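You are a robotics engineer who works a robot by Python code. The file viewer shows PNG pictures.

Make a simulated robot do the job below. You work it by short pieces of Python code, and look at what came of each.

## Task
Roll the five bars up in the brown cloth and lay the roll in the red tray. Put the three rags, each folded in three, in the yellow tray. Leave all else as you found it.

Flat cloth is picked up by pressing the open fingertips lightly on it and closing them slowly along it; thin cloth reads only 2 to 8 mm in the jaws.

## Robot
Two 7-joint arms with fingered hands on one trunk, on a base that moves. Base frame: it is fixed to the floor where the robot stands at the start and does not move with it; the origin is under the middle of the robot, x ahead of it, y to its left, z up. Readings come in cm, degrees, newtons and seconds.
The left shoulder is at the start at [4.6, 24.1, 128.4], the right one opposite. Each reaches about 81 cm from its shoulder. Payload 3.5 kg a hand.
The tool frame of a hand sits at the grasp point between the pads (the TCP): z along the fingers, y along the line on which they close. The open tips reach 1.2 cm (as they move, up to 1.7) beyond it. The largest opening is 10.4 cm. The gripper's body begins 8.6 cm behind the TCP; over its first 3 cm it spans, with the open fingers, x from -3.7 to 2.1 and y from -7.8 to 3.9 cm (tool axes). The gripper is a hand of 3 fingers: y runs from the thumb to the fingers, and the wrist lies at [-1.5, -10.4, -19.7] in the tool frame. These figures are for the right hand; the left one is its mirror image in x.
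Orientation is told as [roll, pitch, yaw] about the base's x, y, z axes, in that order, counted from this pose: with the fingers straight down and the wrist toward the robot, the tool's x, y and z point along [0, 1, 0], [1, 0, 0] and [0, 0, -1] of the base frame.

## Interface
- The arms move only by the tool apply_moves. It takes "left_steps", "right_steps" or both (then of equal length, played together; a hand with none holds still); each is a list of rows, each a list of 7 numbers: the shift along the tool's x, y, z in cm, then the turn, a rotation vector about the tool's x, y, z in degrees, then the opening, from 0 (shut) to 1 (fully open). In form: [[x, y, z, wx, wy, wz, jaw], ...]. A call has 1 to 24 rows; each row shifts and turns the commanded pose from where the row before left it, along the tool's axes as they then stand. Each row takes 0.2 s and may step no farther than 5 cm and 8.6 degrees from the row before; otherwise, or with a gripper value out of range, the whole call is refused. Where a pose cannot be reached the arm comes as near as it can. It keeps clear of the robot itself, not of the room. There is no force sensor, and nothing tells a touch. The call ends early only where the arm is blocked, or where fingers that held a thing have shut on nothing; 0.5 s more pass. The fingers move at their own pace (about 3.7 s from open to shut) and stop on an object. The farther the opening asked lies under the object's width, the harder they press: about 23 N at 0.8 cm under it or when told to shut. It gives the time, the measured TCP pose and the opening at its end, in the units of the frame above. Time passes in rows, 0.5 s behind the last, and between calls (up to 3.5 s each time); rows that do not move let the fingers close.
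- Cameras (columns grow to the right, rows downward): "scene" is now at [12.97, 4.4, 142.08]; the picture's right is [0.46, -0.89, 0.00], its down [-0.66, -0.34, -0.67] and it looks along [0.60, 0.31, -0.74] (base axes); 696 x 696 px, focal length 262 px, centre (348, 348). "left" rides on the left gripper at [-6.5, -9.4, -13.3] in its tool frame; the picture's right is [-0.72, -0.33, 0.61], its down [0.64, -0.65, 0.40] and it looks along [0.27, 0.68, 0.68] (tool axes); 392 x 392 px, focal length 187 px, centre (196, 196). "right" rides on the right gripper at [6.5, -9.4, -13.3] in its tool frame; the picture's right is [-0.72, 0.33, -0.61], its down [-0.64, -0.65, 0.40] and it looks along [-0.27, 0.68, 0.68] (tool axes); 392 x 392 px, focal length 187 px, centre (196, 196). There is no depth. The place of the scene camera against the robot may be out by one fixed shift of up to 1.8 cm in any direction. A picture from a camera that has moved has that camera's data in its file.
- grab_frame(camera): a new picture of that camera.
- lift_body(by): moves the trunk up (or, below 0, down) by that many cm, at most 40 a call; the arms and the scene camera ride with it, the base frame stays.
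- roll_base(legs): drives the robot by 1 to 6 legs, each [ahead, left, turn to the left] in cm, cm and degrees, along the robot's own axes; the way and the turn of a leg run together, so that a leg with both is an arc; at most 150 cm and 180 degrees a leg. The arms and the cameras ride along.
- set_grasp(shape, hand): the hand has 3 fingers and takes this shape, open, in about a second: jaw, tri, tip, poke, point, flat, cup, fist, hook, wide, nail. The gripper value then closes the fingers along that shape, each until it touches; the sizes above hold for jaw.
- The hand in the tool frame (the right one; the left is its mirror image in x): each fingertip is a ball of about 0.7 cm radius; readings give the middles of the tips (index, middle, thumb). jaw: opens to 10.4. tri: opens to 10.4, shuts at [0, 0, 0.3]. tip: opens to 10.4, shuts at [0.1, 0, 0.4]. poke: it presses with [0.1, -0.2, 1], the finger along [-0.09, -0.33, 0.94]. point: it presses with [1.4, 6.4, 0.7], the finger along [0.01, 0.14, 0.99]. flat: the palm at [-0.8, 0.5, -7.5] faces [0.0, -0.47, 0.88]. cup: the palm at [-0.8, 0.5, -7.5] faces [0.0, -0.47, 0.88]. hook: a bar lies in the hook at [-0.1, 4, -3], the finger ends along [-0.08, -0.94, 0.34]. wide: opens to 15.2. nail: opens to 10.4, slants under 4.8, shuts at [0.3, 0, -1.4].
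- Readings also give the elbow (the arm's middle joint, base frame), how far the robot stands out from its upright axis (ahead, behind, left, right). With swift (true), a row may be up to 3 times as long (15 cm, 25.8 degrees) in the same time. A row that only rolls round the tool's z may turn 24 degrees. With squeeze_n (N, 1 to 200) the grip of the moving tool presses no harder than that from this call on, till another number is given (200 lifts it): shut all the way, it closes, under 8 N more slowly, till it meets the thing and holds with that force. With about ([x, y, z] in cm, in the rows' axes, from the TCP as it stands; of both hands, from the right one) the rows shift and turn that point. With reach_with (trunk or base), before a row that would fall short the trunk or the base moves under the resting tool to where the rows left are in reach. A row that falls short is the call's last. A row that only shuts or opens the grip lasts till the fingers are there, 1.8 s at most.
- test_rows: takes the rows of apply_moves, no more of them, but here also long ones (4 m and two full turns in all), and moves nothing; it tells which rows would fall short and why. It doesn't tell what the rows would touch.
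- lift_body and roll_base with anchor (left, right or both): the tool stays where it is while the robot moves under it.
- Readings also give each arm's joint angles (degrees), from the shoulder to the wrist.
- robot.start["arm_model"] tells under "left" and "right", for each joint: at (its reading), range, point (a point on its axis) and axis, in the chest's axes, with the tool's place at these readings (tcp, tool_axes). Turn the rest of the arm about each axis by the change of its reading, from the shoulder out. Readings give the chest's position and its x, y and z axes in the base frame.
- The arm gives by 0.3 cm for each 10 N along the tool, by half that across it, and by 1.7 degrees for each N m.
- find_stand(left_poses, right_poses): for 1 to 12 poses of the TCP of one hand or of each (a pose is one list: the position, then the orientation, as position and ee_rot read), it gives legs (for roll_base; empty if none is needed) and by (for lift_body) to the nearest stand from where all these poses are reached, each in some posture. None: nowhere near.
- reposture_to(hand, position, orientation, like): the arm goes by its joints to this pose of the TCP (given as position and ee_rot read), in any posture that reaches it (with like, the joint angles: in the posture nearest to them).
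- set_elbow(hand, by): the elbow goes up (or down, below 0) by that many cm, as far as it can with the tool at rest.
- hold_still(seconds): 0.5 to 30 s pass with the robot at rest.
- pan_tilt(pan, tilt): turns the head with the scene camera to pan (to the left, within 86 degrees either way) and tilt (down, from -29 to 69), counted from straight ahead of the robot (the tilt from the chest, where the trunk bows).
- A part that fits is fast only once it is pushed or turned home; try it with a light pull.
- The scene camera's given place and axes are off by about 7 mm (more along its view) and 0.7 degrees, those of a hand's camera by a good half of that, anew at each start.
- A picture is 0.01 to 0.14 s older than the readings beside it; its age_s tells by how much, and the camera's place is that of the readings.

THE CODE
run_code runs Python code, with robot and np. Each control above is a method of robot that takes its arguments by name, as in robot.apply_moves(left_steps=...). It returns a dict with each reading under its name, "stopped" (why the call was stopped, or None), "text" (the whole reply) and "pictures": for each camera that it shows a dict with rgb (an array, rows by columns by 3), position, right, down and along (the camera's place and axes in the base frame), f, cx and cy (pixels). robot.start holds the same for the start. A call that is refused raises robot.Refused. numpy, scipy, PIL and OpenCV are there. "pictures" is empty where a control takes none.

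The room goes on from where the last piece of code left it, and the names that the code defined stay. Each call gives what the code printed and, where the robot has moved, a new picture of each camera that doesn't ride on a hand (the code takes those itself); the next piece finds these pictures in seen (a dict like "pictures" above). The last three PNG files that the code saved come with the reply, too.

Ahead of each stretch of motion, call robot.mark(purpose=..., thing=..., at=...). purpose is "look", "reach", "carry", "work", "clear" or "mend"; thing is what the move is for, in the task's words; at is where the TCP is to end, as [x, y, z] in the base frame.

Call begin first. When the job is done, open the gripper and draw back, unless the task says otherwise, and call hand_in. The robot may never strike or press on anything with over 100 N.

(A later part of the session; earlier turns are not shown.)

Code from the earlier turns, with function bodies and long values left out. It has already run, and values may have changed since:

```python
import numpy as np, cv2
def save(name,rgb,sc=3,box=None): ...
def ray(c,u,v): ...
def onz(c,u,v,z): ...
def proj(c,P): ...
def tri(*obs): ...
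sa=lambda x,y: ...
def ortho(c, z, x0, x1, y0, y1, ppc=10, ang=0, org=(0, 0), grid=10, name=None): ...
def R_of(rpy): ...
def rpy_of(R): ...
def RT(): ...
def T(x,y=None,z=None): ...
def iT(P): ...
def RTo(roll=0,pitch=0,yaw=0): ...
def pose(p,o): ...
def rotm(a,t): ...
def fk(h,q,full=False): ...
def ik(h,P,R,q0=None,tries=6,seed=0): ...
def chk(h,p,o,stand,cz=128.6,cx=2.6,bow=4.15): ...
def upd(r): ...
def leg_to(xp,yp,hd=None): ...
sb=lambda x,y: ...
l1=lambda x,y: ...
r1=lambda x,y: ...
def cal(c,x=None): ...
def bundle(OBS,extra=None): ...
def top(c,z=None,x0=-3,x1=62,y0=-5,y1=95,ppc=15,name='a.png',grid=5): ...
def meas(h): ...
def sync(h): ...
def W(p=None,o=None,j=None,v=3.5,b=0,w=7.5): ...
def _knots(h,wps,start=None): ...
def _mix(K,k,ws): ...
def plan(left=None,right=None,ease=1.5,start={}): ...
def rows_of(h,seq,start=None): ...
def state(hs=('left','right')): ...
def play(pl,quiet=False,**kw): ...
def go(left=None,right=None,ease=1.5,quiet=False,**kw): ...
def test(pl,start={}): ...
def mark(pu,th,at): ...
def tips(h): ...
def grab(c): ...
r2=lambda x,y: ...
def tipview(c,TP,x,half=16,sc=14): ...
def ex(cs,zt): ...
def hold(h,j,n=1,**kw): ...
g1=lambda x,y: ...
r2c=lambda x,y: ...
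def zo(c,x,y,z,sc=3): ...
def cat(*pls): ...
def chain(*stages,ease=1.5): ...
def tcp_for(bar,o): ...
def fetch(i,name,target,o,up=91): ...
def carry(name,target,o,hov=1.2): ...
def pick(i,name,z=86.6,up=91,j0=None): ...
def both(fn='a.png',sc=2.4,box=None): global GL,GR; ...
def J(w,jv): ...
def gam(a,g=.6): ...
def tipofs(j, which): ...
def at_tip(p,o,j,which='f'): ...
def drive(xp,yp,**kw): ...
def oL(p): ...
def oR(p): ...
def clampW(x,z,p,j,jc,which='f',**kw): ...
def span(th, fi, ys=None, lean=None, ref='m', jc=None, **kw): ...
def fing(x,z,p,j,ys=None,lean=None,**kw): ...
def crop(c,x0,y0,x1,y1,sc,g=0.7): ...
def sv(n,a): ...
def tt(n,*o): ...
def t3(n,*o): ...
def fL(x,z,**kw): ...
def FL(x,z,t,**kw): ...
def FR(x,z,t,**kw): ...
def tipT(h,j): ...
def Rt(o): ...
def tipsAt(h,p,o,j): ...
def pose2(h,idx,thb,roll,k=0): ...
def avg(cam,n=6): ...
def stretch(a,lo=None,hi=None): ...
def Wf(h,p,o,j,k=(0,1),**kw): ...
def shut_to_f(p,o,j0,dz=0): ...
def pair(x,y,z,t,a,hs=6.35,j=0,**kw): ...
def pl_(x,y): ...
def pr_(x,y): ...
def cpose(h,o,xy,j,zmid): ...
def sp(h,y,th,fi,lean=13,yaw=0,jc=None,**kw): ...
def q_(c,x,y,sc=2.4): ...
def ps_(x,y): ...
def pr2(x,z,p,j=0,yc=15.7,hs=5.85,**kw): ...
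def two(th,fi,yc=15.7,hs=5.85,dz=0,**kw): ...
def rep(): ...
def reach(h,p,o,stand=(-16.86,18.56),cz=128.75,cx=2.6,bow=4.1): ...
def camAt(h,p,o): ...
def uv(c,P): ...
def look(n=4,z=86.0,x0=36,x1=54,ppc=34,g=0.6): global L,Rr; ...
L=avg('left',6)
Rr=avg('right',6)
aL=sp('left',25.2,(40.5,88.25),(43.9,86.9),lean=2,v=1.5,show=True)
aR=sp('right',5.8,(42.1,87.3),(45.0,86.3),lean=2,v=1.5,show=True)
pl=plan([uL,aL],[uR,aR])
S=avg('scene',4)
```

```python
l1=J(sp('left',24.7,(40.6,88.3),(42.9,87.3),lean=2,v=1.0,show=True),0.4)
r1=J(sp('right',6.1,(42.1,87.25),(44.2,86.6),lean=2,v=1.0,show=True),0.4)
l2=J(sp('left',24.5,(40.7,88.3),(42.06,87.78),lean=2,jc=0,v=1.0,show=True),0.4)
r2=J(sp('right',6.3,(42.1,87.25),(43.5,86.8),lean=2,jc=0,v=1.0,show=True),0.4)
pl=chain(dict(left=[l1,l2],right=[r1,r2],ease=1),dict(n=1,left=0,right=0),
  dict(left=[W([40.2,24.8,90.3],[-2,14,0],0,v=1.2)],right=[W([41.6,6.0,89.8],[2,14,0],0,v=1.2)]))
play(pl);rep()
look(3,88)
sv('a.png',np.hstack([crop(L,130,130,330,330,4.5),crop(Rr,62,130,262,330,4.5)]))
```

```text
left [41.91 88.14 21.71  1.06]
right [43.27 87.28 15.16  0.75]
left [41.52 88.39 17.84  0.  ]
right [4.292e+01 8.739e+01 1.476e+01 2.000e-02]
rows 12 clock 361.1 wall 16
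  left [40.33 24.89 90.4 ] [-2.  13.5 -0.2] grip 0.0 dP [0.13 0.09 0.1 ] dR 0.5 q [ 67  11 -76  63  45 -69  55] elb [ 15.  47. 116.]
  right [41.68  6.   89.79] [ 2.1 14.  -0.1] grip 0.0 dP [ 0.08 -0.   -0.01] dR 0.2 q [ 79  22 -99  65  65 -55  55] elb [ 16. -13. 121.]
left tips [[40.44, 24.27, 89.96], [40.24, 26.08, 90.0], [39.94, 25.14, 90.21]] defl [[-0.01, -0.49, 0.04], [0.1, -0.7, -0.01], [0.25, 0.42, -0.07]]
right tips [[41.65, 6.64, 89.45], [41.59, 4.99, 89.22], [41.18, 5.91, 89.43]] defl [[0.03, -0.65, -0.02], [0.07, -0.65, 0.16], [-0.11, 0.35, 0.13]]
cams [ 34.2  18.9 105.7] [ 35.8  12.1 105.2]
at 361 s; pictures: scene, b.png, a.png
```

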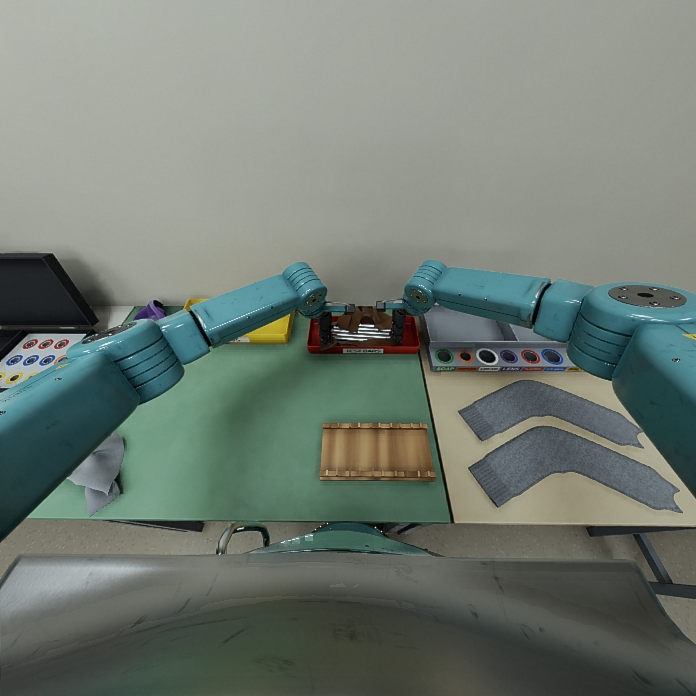

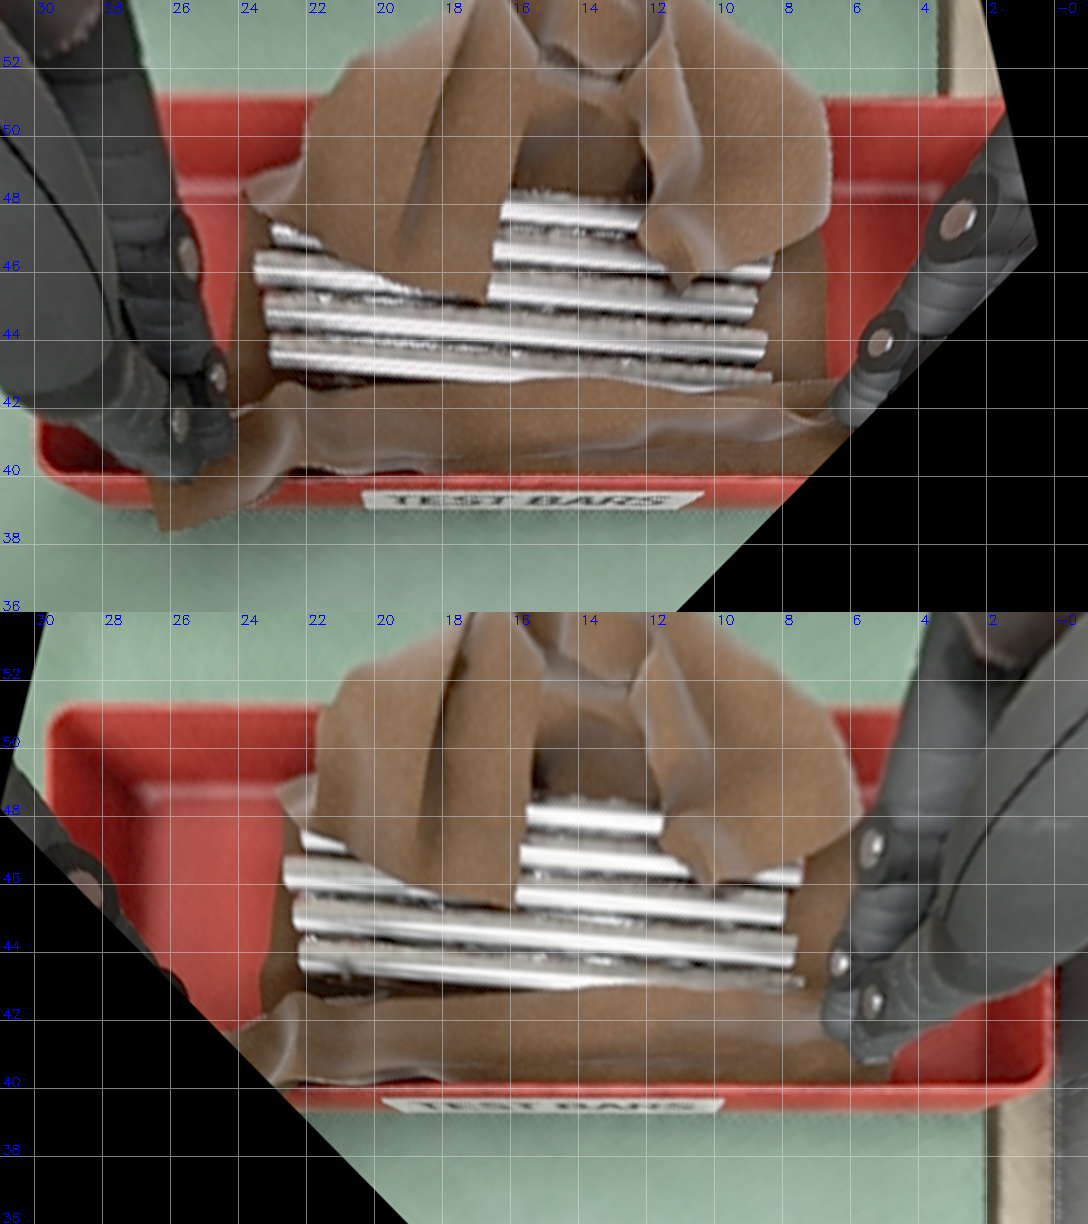

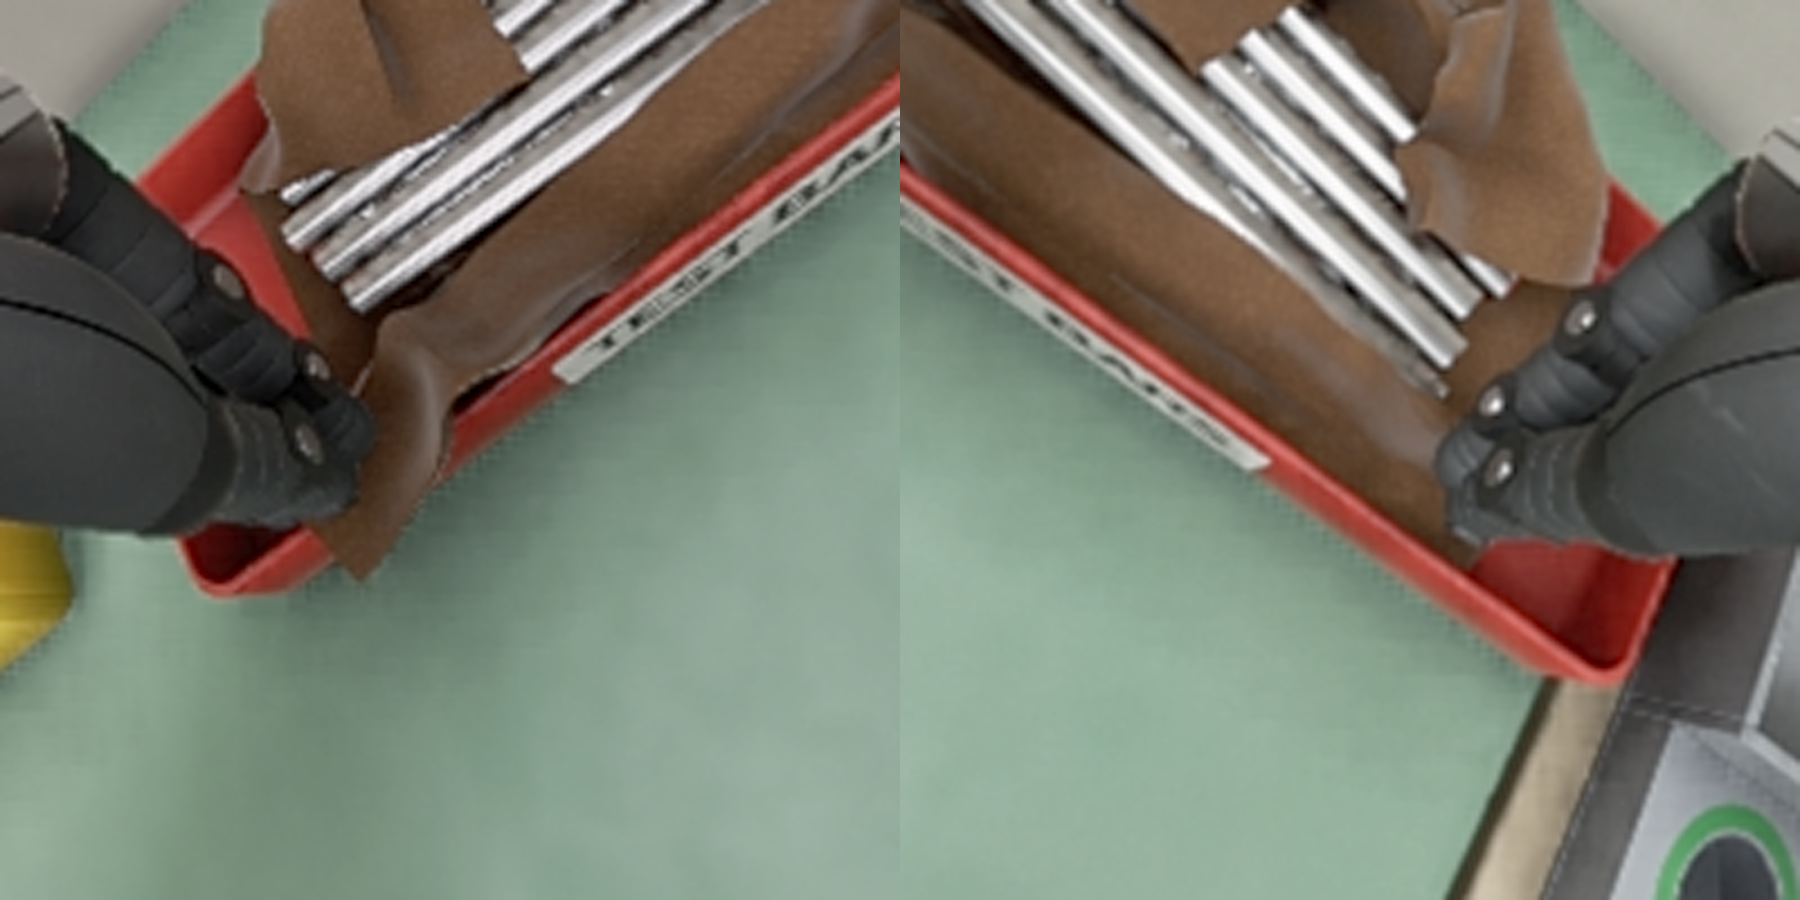

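```python
L=avg('left',8);Rr=avg('right',8)
sv('a.png',crop(L,170,140,392,290,7,0.55))
sv('b.png',crop(Rr,0,120,222,280,7,0.55))
```

```text
at 364 s; pictures: a.png, b.png
```

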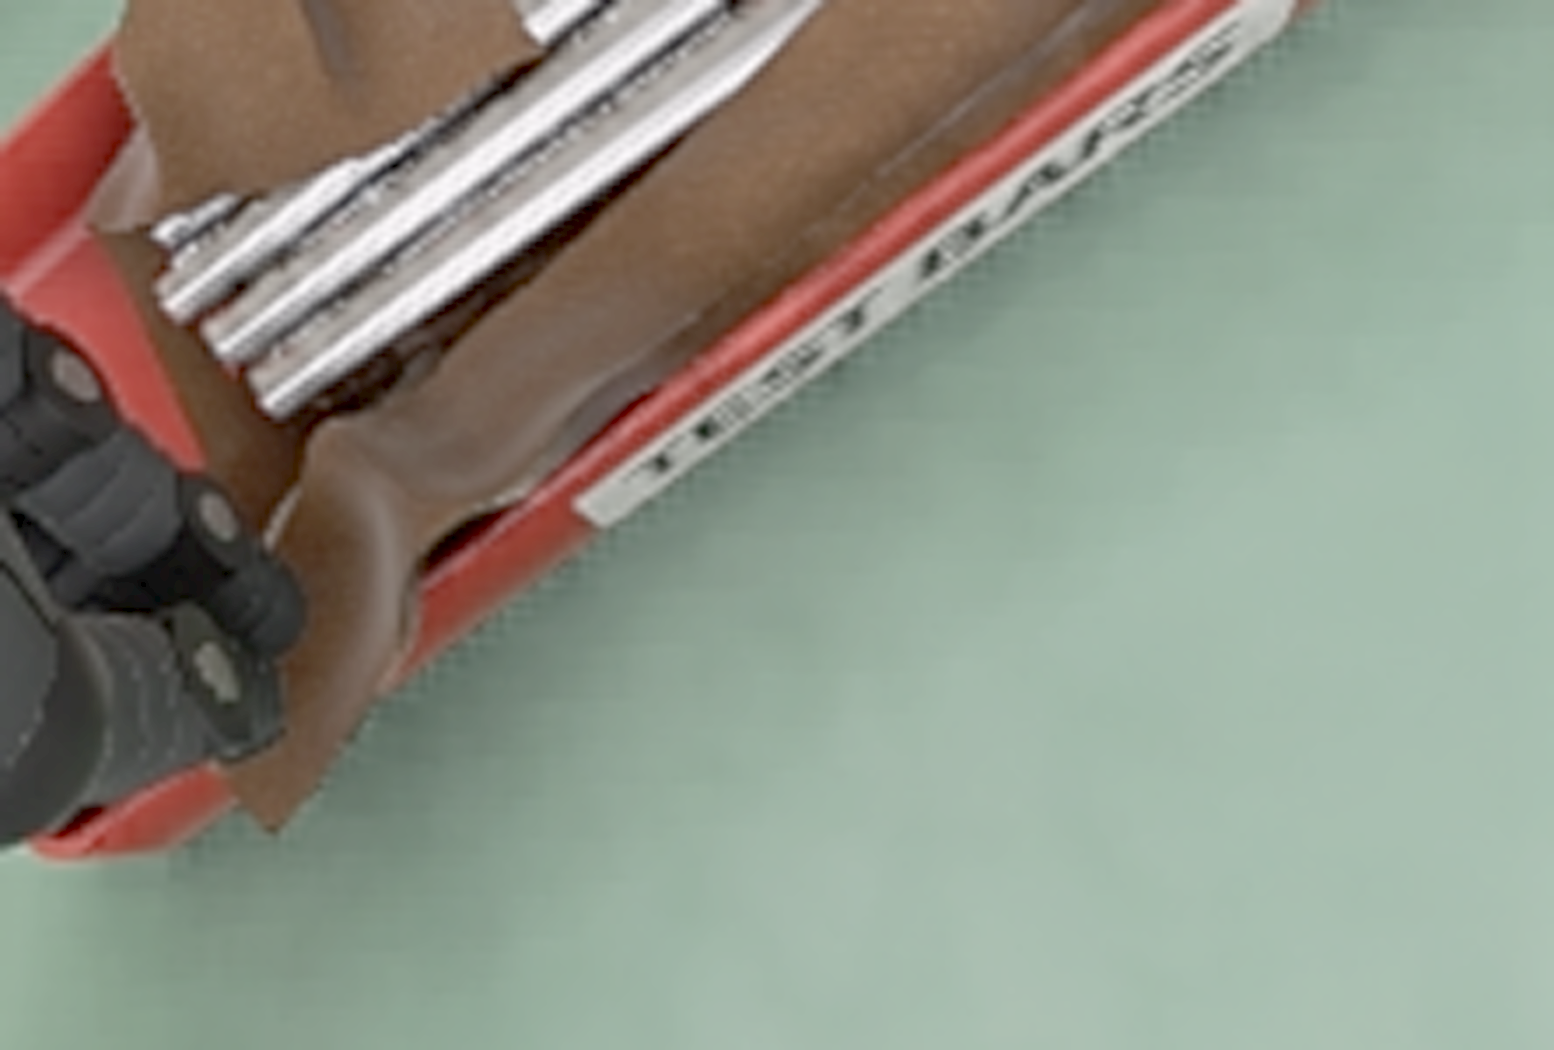

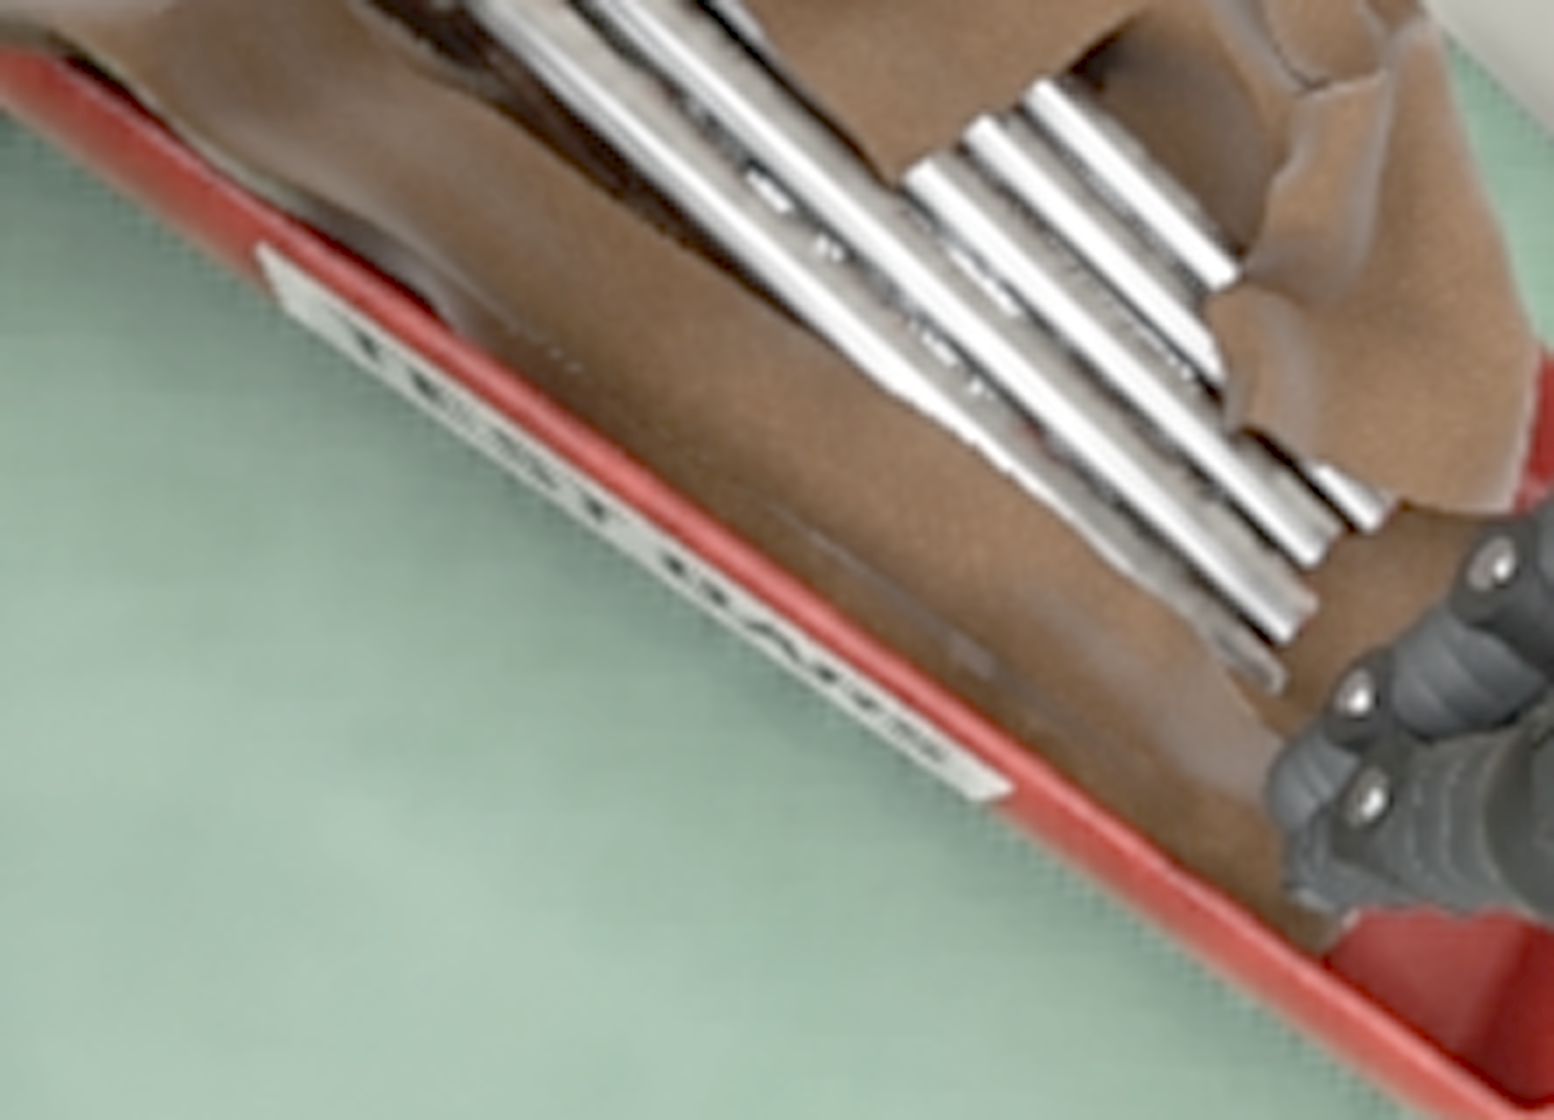

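```python
mark('mend','brown cloth: draw the near tail out of the tray',[36,5.2,88])
pl=plan([W([38.5,25.2,92.0],[-2,0,0],1.5,v=1.5,b=2),W([36.5,25.5,91.5],[-2,-12,0],3.0,v=1.5)],
        [W([39.0,5.6,91.6],[2,8,0],0,v=1.5,b=2),W([35.8,5.2,88.6],[2,4,0],0,v=1.5)])
play(pl);rep()
look(3,87.4,x0=32,x1=50)
sv('a.png',np.hstack([crop(L,130,100,392,330,3.5),crop(Rr,0,100,262,330,3.5)]))
```

```text
rows 8 clock 365.5 wall 10
  left [36.51 25.48 91.58] [ -2.1 -12.4  -0.2] grip 3.08 dP [ 0.01 -0.02  0.08] dR 0.5 q [ 59  24 -84  97   8 -72  83] elb [ 11.  53. 112.]
  right [35.82  5.25 88.56] [ 2.1  4.2 -0.2] grip 0.0 dP [ 0.02  0.05 -0.04] dR 0.3 q [  77   33 -103   92   39  -56   82] elb [ 13. -19. 120.]
left tips [[38.73, 24.91, 91.6], [38.8, 26.6, 91.61], [34.34, 25.51, 90.75]] defl [[0.06, -0.02, 0.1], [0.05, 0.04, 0.04], [0.04, -0.04, 0.0]]
right tips [[35.85, 5.89, 88.22], [35.82, 4.24, 87.98], [35.39, 5.15, 88.12]] defl [[0.03, -0.65, -0.02], [0.07, -0.65, 0.16], [-0.11, 0.35, 0.13]]
cams [ 24.3  19.6 102.7] [ 27.5  11.4 102.8]
at 366 s; pictures: scene, b.png, a.png
```

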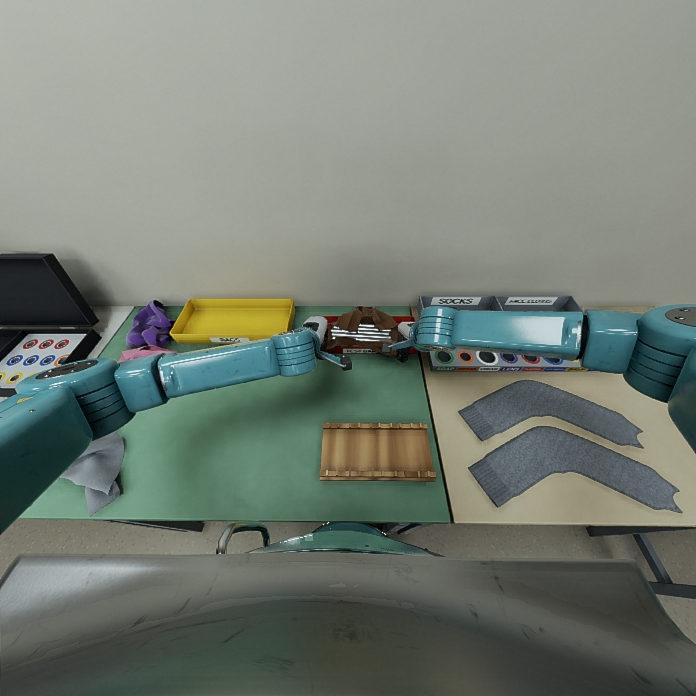

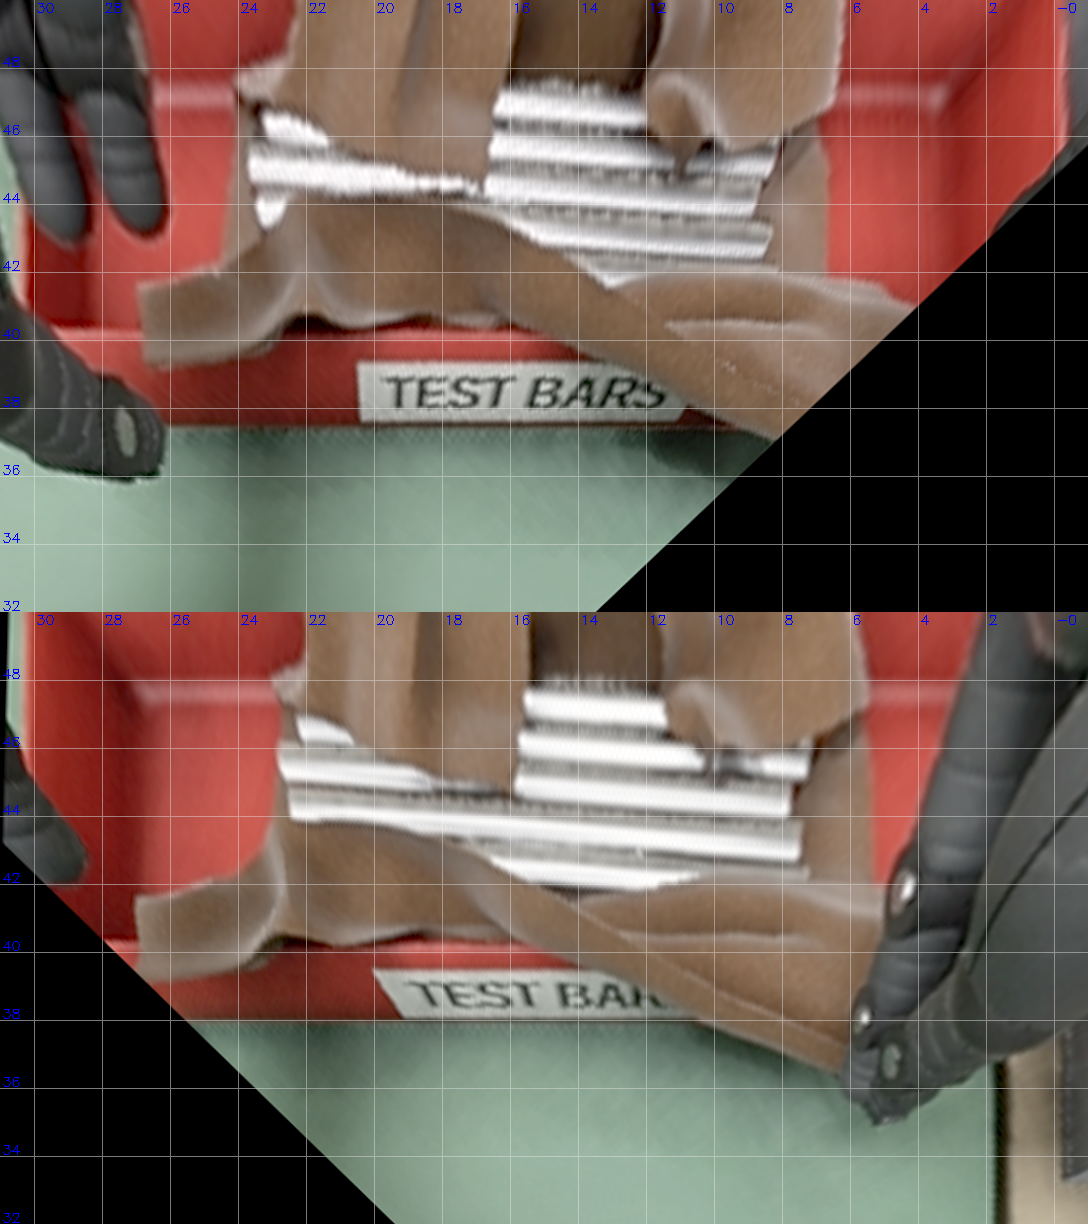

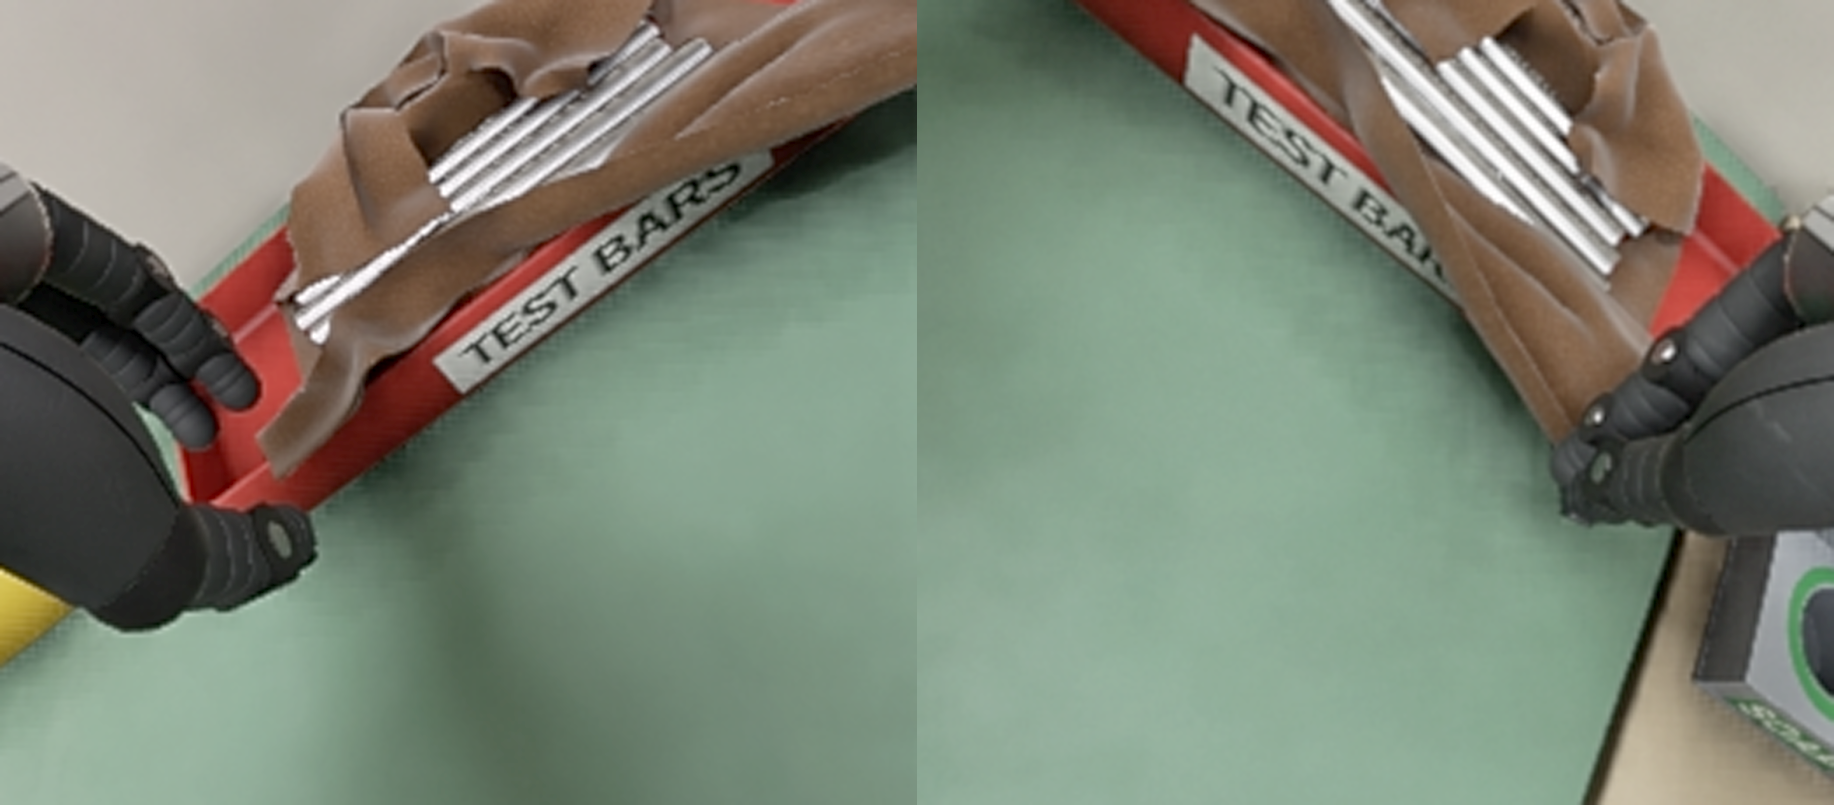

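```python
a=sp('left',21.3,(39.5,88.7),(43.8,87.2),lean=10,v=1.5,show=True)
up=W([a['p'][0]+0.6,21.5,a['p'][2]+2.8],[-10,14,0],a['j'],v=2.5,b=1.5)
c1=J(sp('left',21.3,(40.0,88.75),(42.4,87.5),lean=10,v=1.0,show=True),0.4)
c2=J(sp('left',21.3,(40.3,88.7),(41.65,88.1),lean=10,jc=0,v=1.0,show=True),0.4)
pl=chain(dict(left=[up,a]),dict(left=[c1,c2],ease=1),dict(n=1,left=0),dict(left=[W([39.4,22.0,90.6],[-10,12,0],0,v=1.5)]))
test(pl)
play(pl);rep()
look(3,87.4,x0=32,x1=50)
sv('a.png',np.hstack([crop(L,130,100,392,330,3.5),crop(Rr,0,70,262,300,3.5)]))
```

```text
left [41.8  88.37 16.33  3.1 ]
left [41.4  88.53 22.63  1.25]
left [4.112e+01 8.883e+01 1.499e+01 1.000e-02]
21 rows: every row is in reach
left fingertips at the last pose, as now bent (base frame): [[89.2, 33.6, 89.9], [88.7, 35.2, 89.6], [84.8, 32.9, 90.9]]
rows 21 clock 371.1 wall 21
  left [39.47 21.97 90.67] [-9.9 11.9 -0.3] grip 0.04 dP [ 0.07 -0.03  0.07] dR 0.3 q [ 67  13 -78  68  47 -64  62] elb [ 15.  48. 115.]
left tips [[40.19, 21.32, 90.28], [39.96, 22.85, 90.03], [39.63, 21.98, 90.65]] defl [[0.01, 0.09, -0.04], [-0.14, -0.09, -0.01], [0.01, 0.91, -0.36]]
right tips [[35.88, 5.91, 88.25], [35.89, 4.32, 88.12], [35.38, 5.07, 88.21]] defl [[0.03, -0.65, -0.02], [0.13, -0.62, 0.05], [-0.22, 0.31, 0.07]]
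cams [ 33.1  18.  106.5] [ 27.5  11.4 102.8]
at 371 s; pictures: scene, b.png, a.png
```

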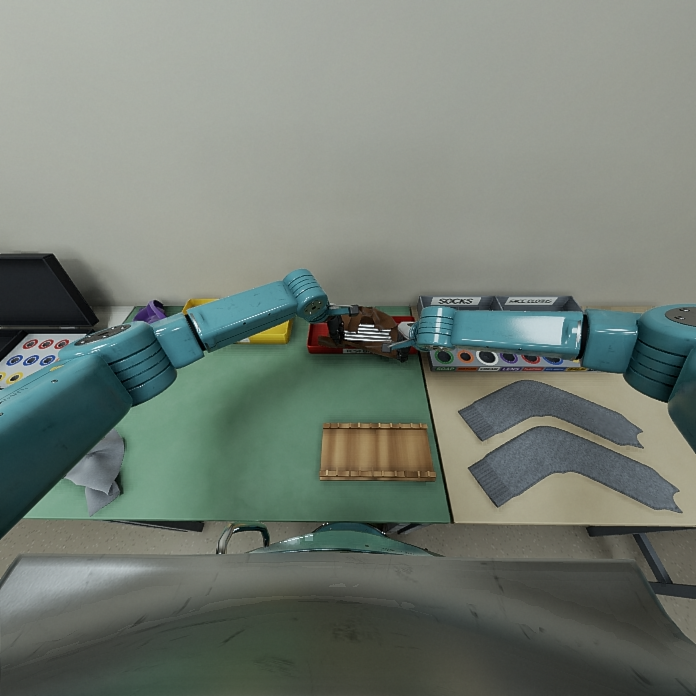

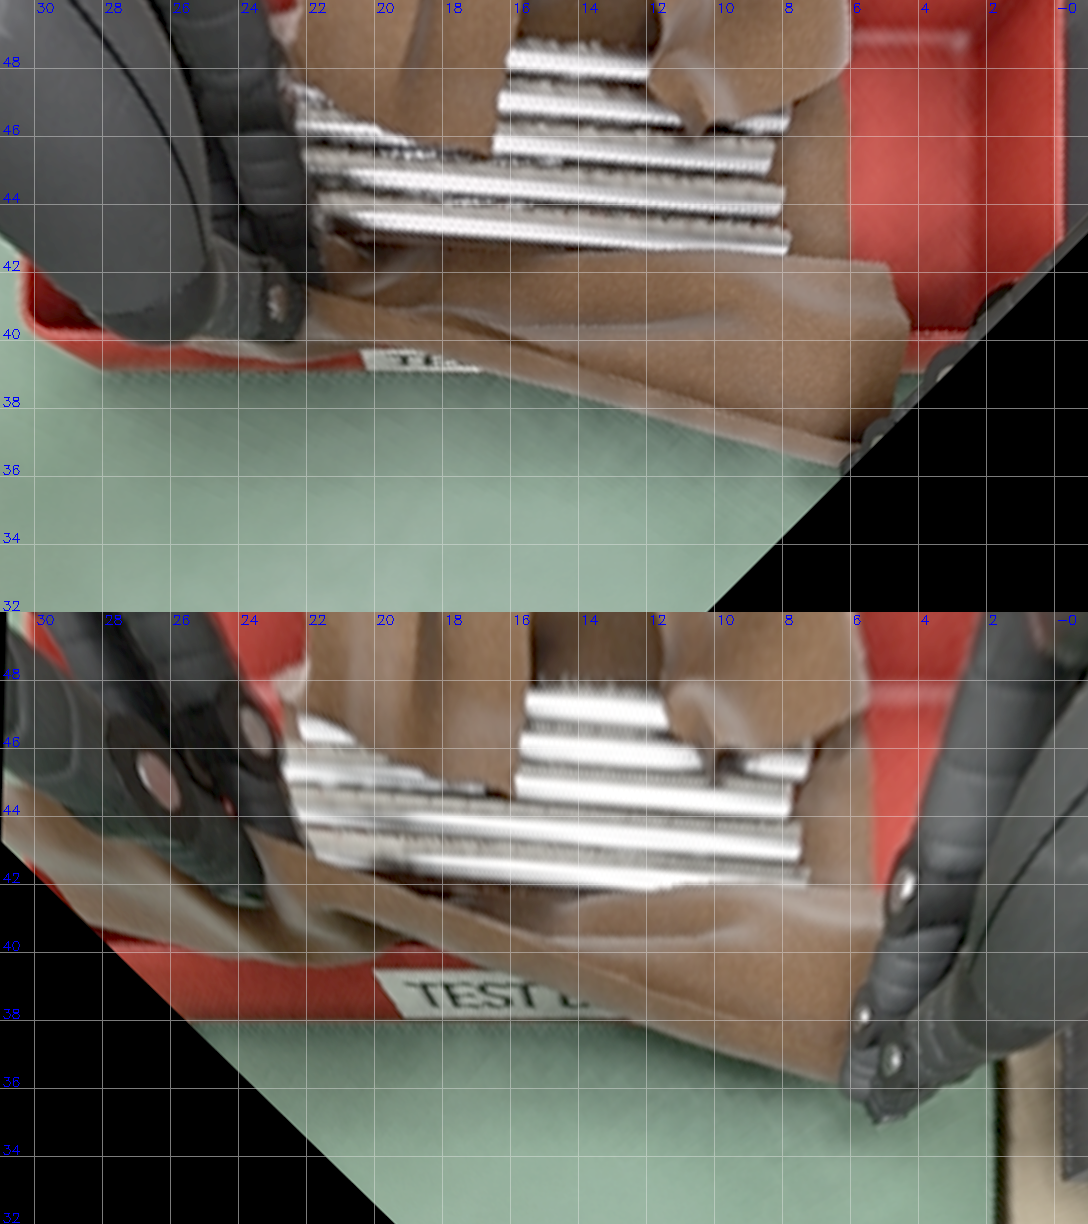

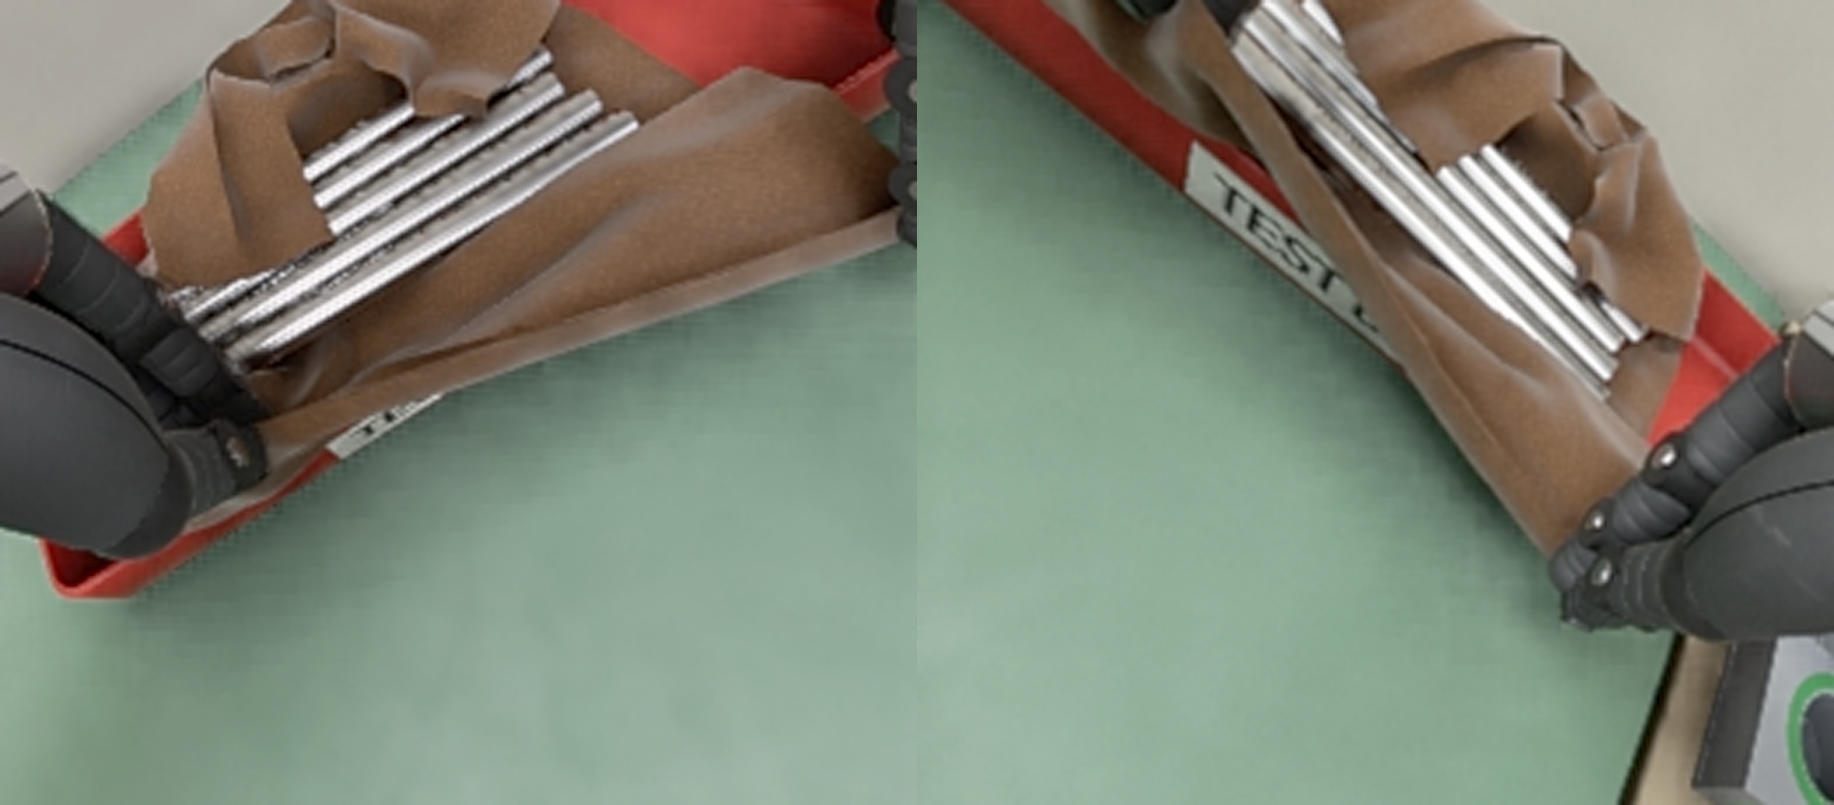

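```python
mark('mend','brown cloth: lay the near tail out over the wall',[34,21.5,87])
pl=plan([W([36.2,21.8,90.2],[-10,-5,0],0,v=1.5,b=2),W([33.9,21.8,87.2],[-10,-22,0],0,v=1.5)],
        [W([34.8,4.8,88.8],[4,-8,0],0,v=1.5,b=2),W([33.6,4.4,87.2],[5,-22,0],0,v=1.5)])
test(pl)
play(pl);rep()
look(3,86.5,x0=30,x1=54,ppc=26)
sv('a.png',np.hstack([crop(L,130,70,392,300,3.5),crop(Rr,0,70,262,300,3.5)]))
```

```text
7 rows: every row is in reach
left fingertips at the last pose, as now bent (base frame): [[82.7, 30.6, 87.4], [82.0, 32.9, 86.9], [82.1, 31.7, 87.4]]
right fingertips at the last pose, as now bent (base frame): [[86.6, 15.7, 87.0], [87.3, 14.3, 86.7], [86.5, 14.9, 86.7]]
rows 7 clock 373.2 wall 15
  left [34.02 21.73 87.43] [-10.6 -22.6  -0.1] grip 0.0 dP [ 0.12 -0.07  0.23] dR 0.9 q [ 50  22 -89  95 -15 -64 100] elb [  9.  52. 109.]
  right [33.63  4.41 87.14] [  5.3 -22.   -0.1] grip 0.0 dP [ 0.03  0.01 -0.06] dR 0.3 q [  61   41 -103  105  -13  -62  109] elb [  8. -22. 114.]
left tips [[34.98, 21.22, 87.48], [34.71, 22.8, 87.19], [34.39, 21.82, 87.66]] defl [[0.16, 0.21, 0.03], [0.05, -0.16, -0.1], [0.08, 1.18, -0.43]]
right tips [[33.79, 5.07, 86.88], [33.9, 3.48, 86.69], [33.38, 4.23, 86.58]] defl [[0.03, -0.65, -0.02], [0.13, -0.62, 0.05], [-0.22, 0.31, 0.07]]
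cams [19.8 17.9 96.9] [19.8  9.8 96.5]
at 373 s; pictures: scene, b.png, a.png
```

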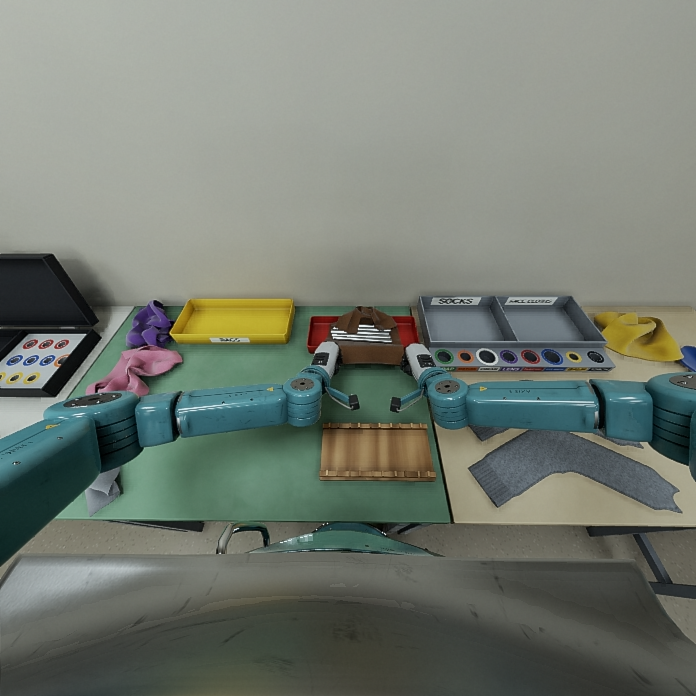

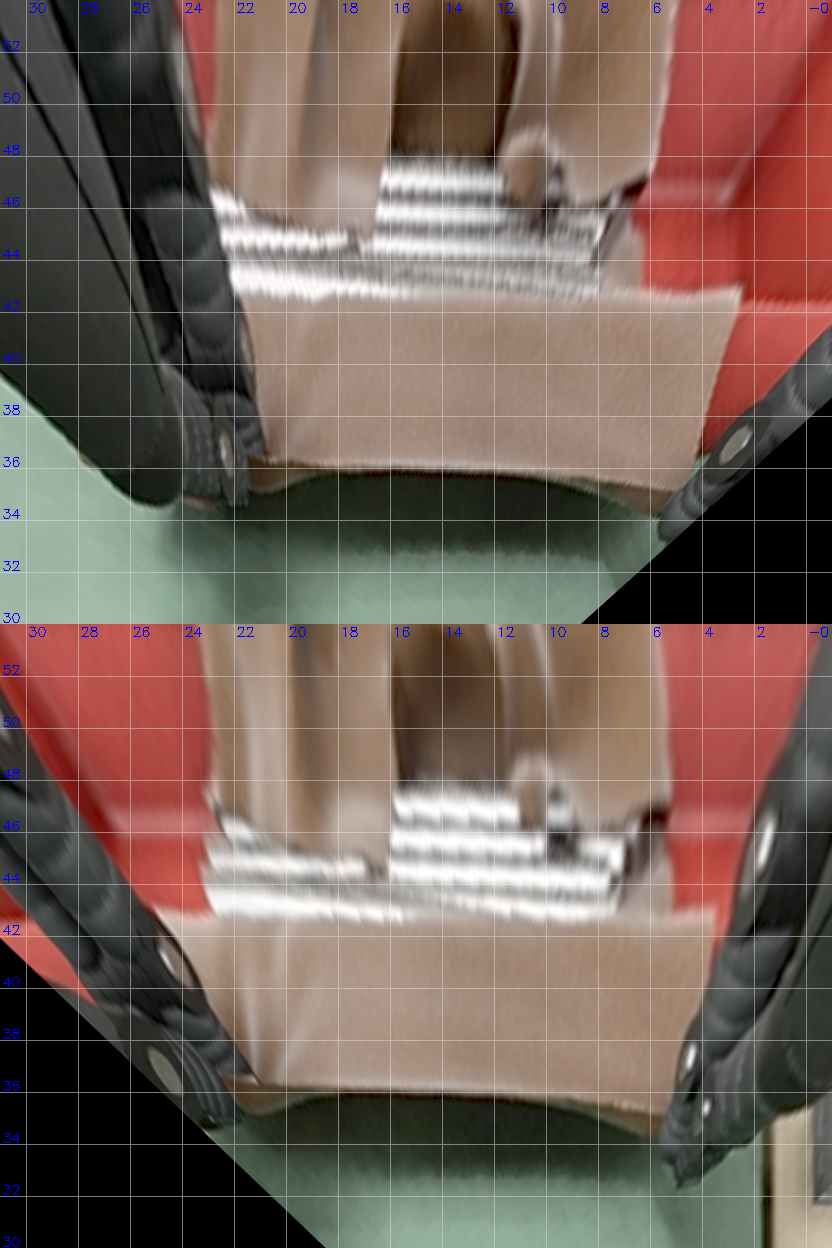

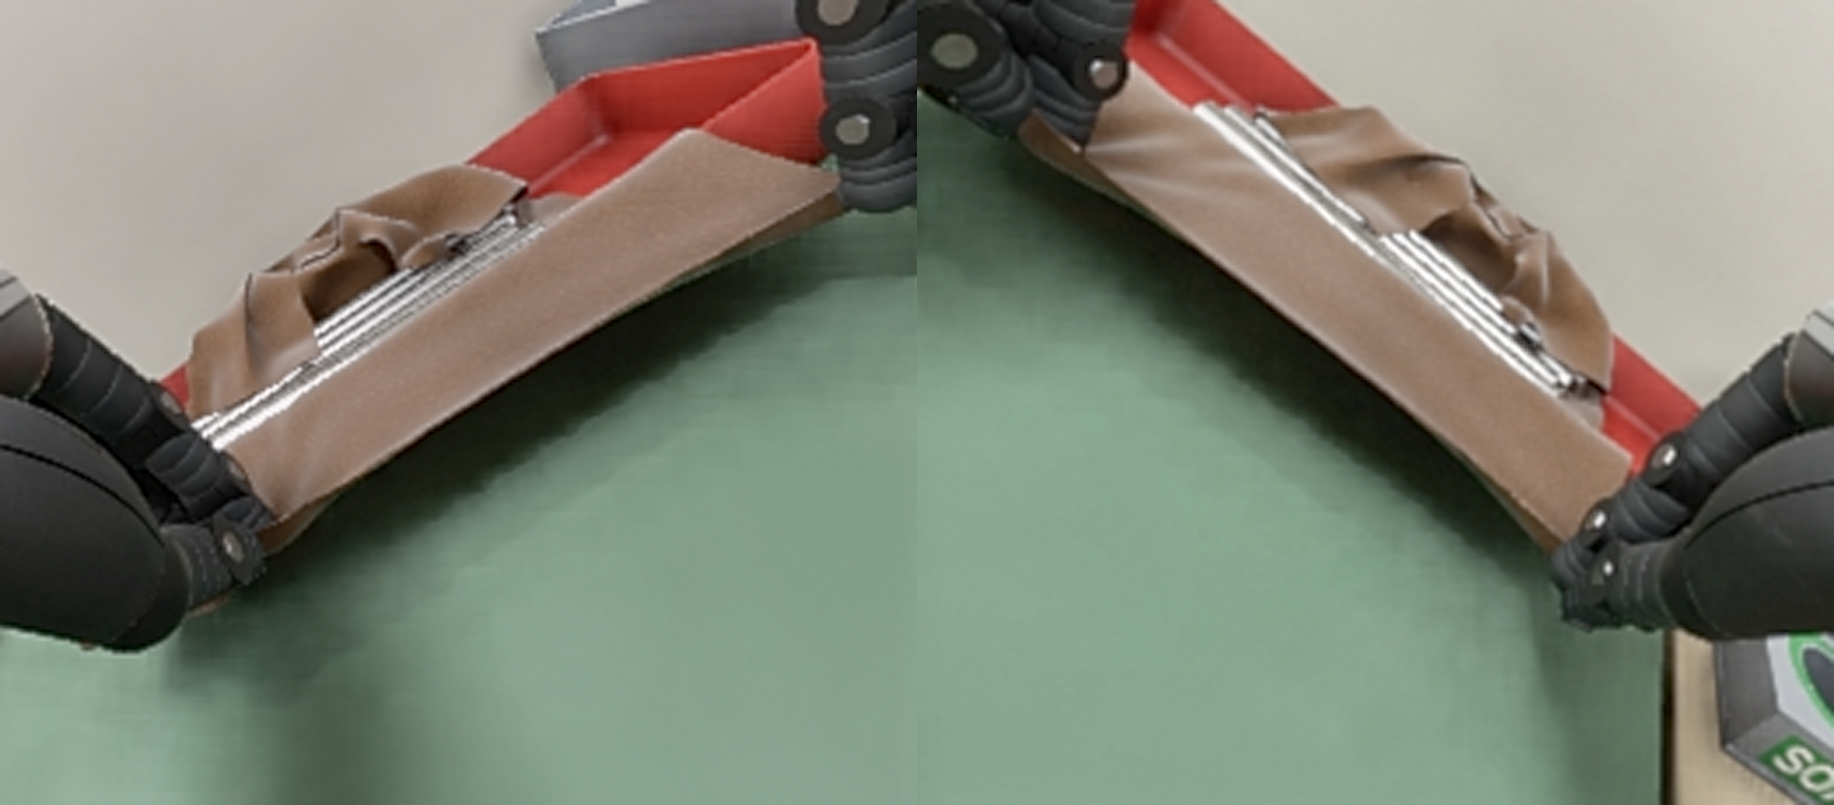

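```python
mark('mend','brown cloth: reach for the far flap corners',[46.5,18,91])
pl=chain(dict(left=[W([34.4,21.8,86.7],[-10,-20,0],0,v=1.5)],right=[W([34.2,4.4,86.6],[5,-20,0],0,v=1.5)],ease=0.5),
 dict(n=1,left=2.0,right=2.0),
 dict(left=[W([33.0,21.8,89.5],[-10,-18,0],2.6,v=2,b=2),W([38,21,93],[-10,-10,0],2.8,b=3),W([46.3,18.2,91.0],[-10,-3,0],2.8)],
      right=[W([32.8,4.4,89.5],[5,-18,0],2.6,v=2,b=2),W([38,4.4,93],[10,-10,0],2.8,b=3),W([44.5,5.5,92.0],[14,-3,0],2.8)]))
test(pl)
play(pl);rep()
look(4,86.3,x0=40,x1=57,ppc=34)
sv('a.png',np.hstack([crop(L,130,100,362,300,4),crop(Rr,0,70,232,270,4)]))
```

```text
11 rows: every row is in reach
left fingertips at the last pose, as now bent (base frame): [[95.8, 31.8, 90.8], [95.0, 33.2, 90.7], [95.1, 32.3, 91.2]]
right fingertips at the last pose, as now bent (base frame): [[96.6, 20.0, 91.9], [97.2, 18.6, 91.3], [96.4, 19.2, 91.6]]
rows 11 clock 376.5 wall 9
  left [46.39 18.17 91.16] [-10.1  -3.2  -0.2] grip 2.81 dP [ 0.09 -0.03  0.16] dR 0.3 q [ 68   2 -81  51  33 -49  66] elb [ 15.  42. 116.]
  right [44.54  5.54 92.01] [14.  -2.9  0. ] grip 2.69 dP [0.04 0.04 0.01] dR 0.1 q [  80   31 -104   77   45  -35   77] elb [ 14. -18. 121.]
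left tips [[48.54, 17.46, 90.95], [48.57, 19.16, 90.74], [44.31, 18.15, 90.68]] defl [[-0.03, 0.04, 0.07], [-0.02, 0.05, -0.02], [0.04, 0.05, 0.02]]
right tips [[46.69, 6.22, 91.84], [46.63, 4.54, 91.45], [42.44, 5.59, 91.63]] defl [[-0.01, 0.03, 0.05], [-0.03, -0.04, 0.02], [-0.02, 0.03, -0.06]]
cams [ 36.1  14.2 104.8] [ 34.4   8.7 106. ]
at 377 s; pictures: scene, b.png, a.png
```

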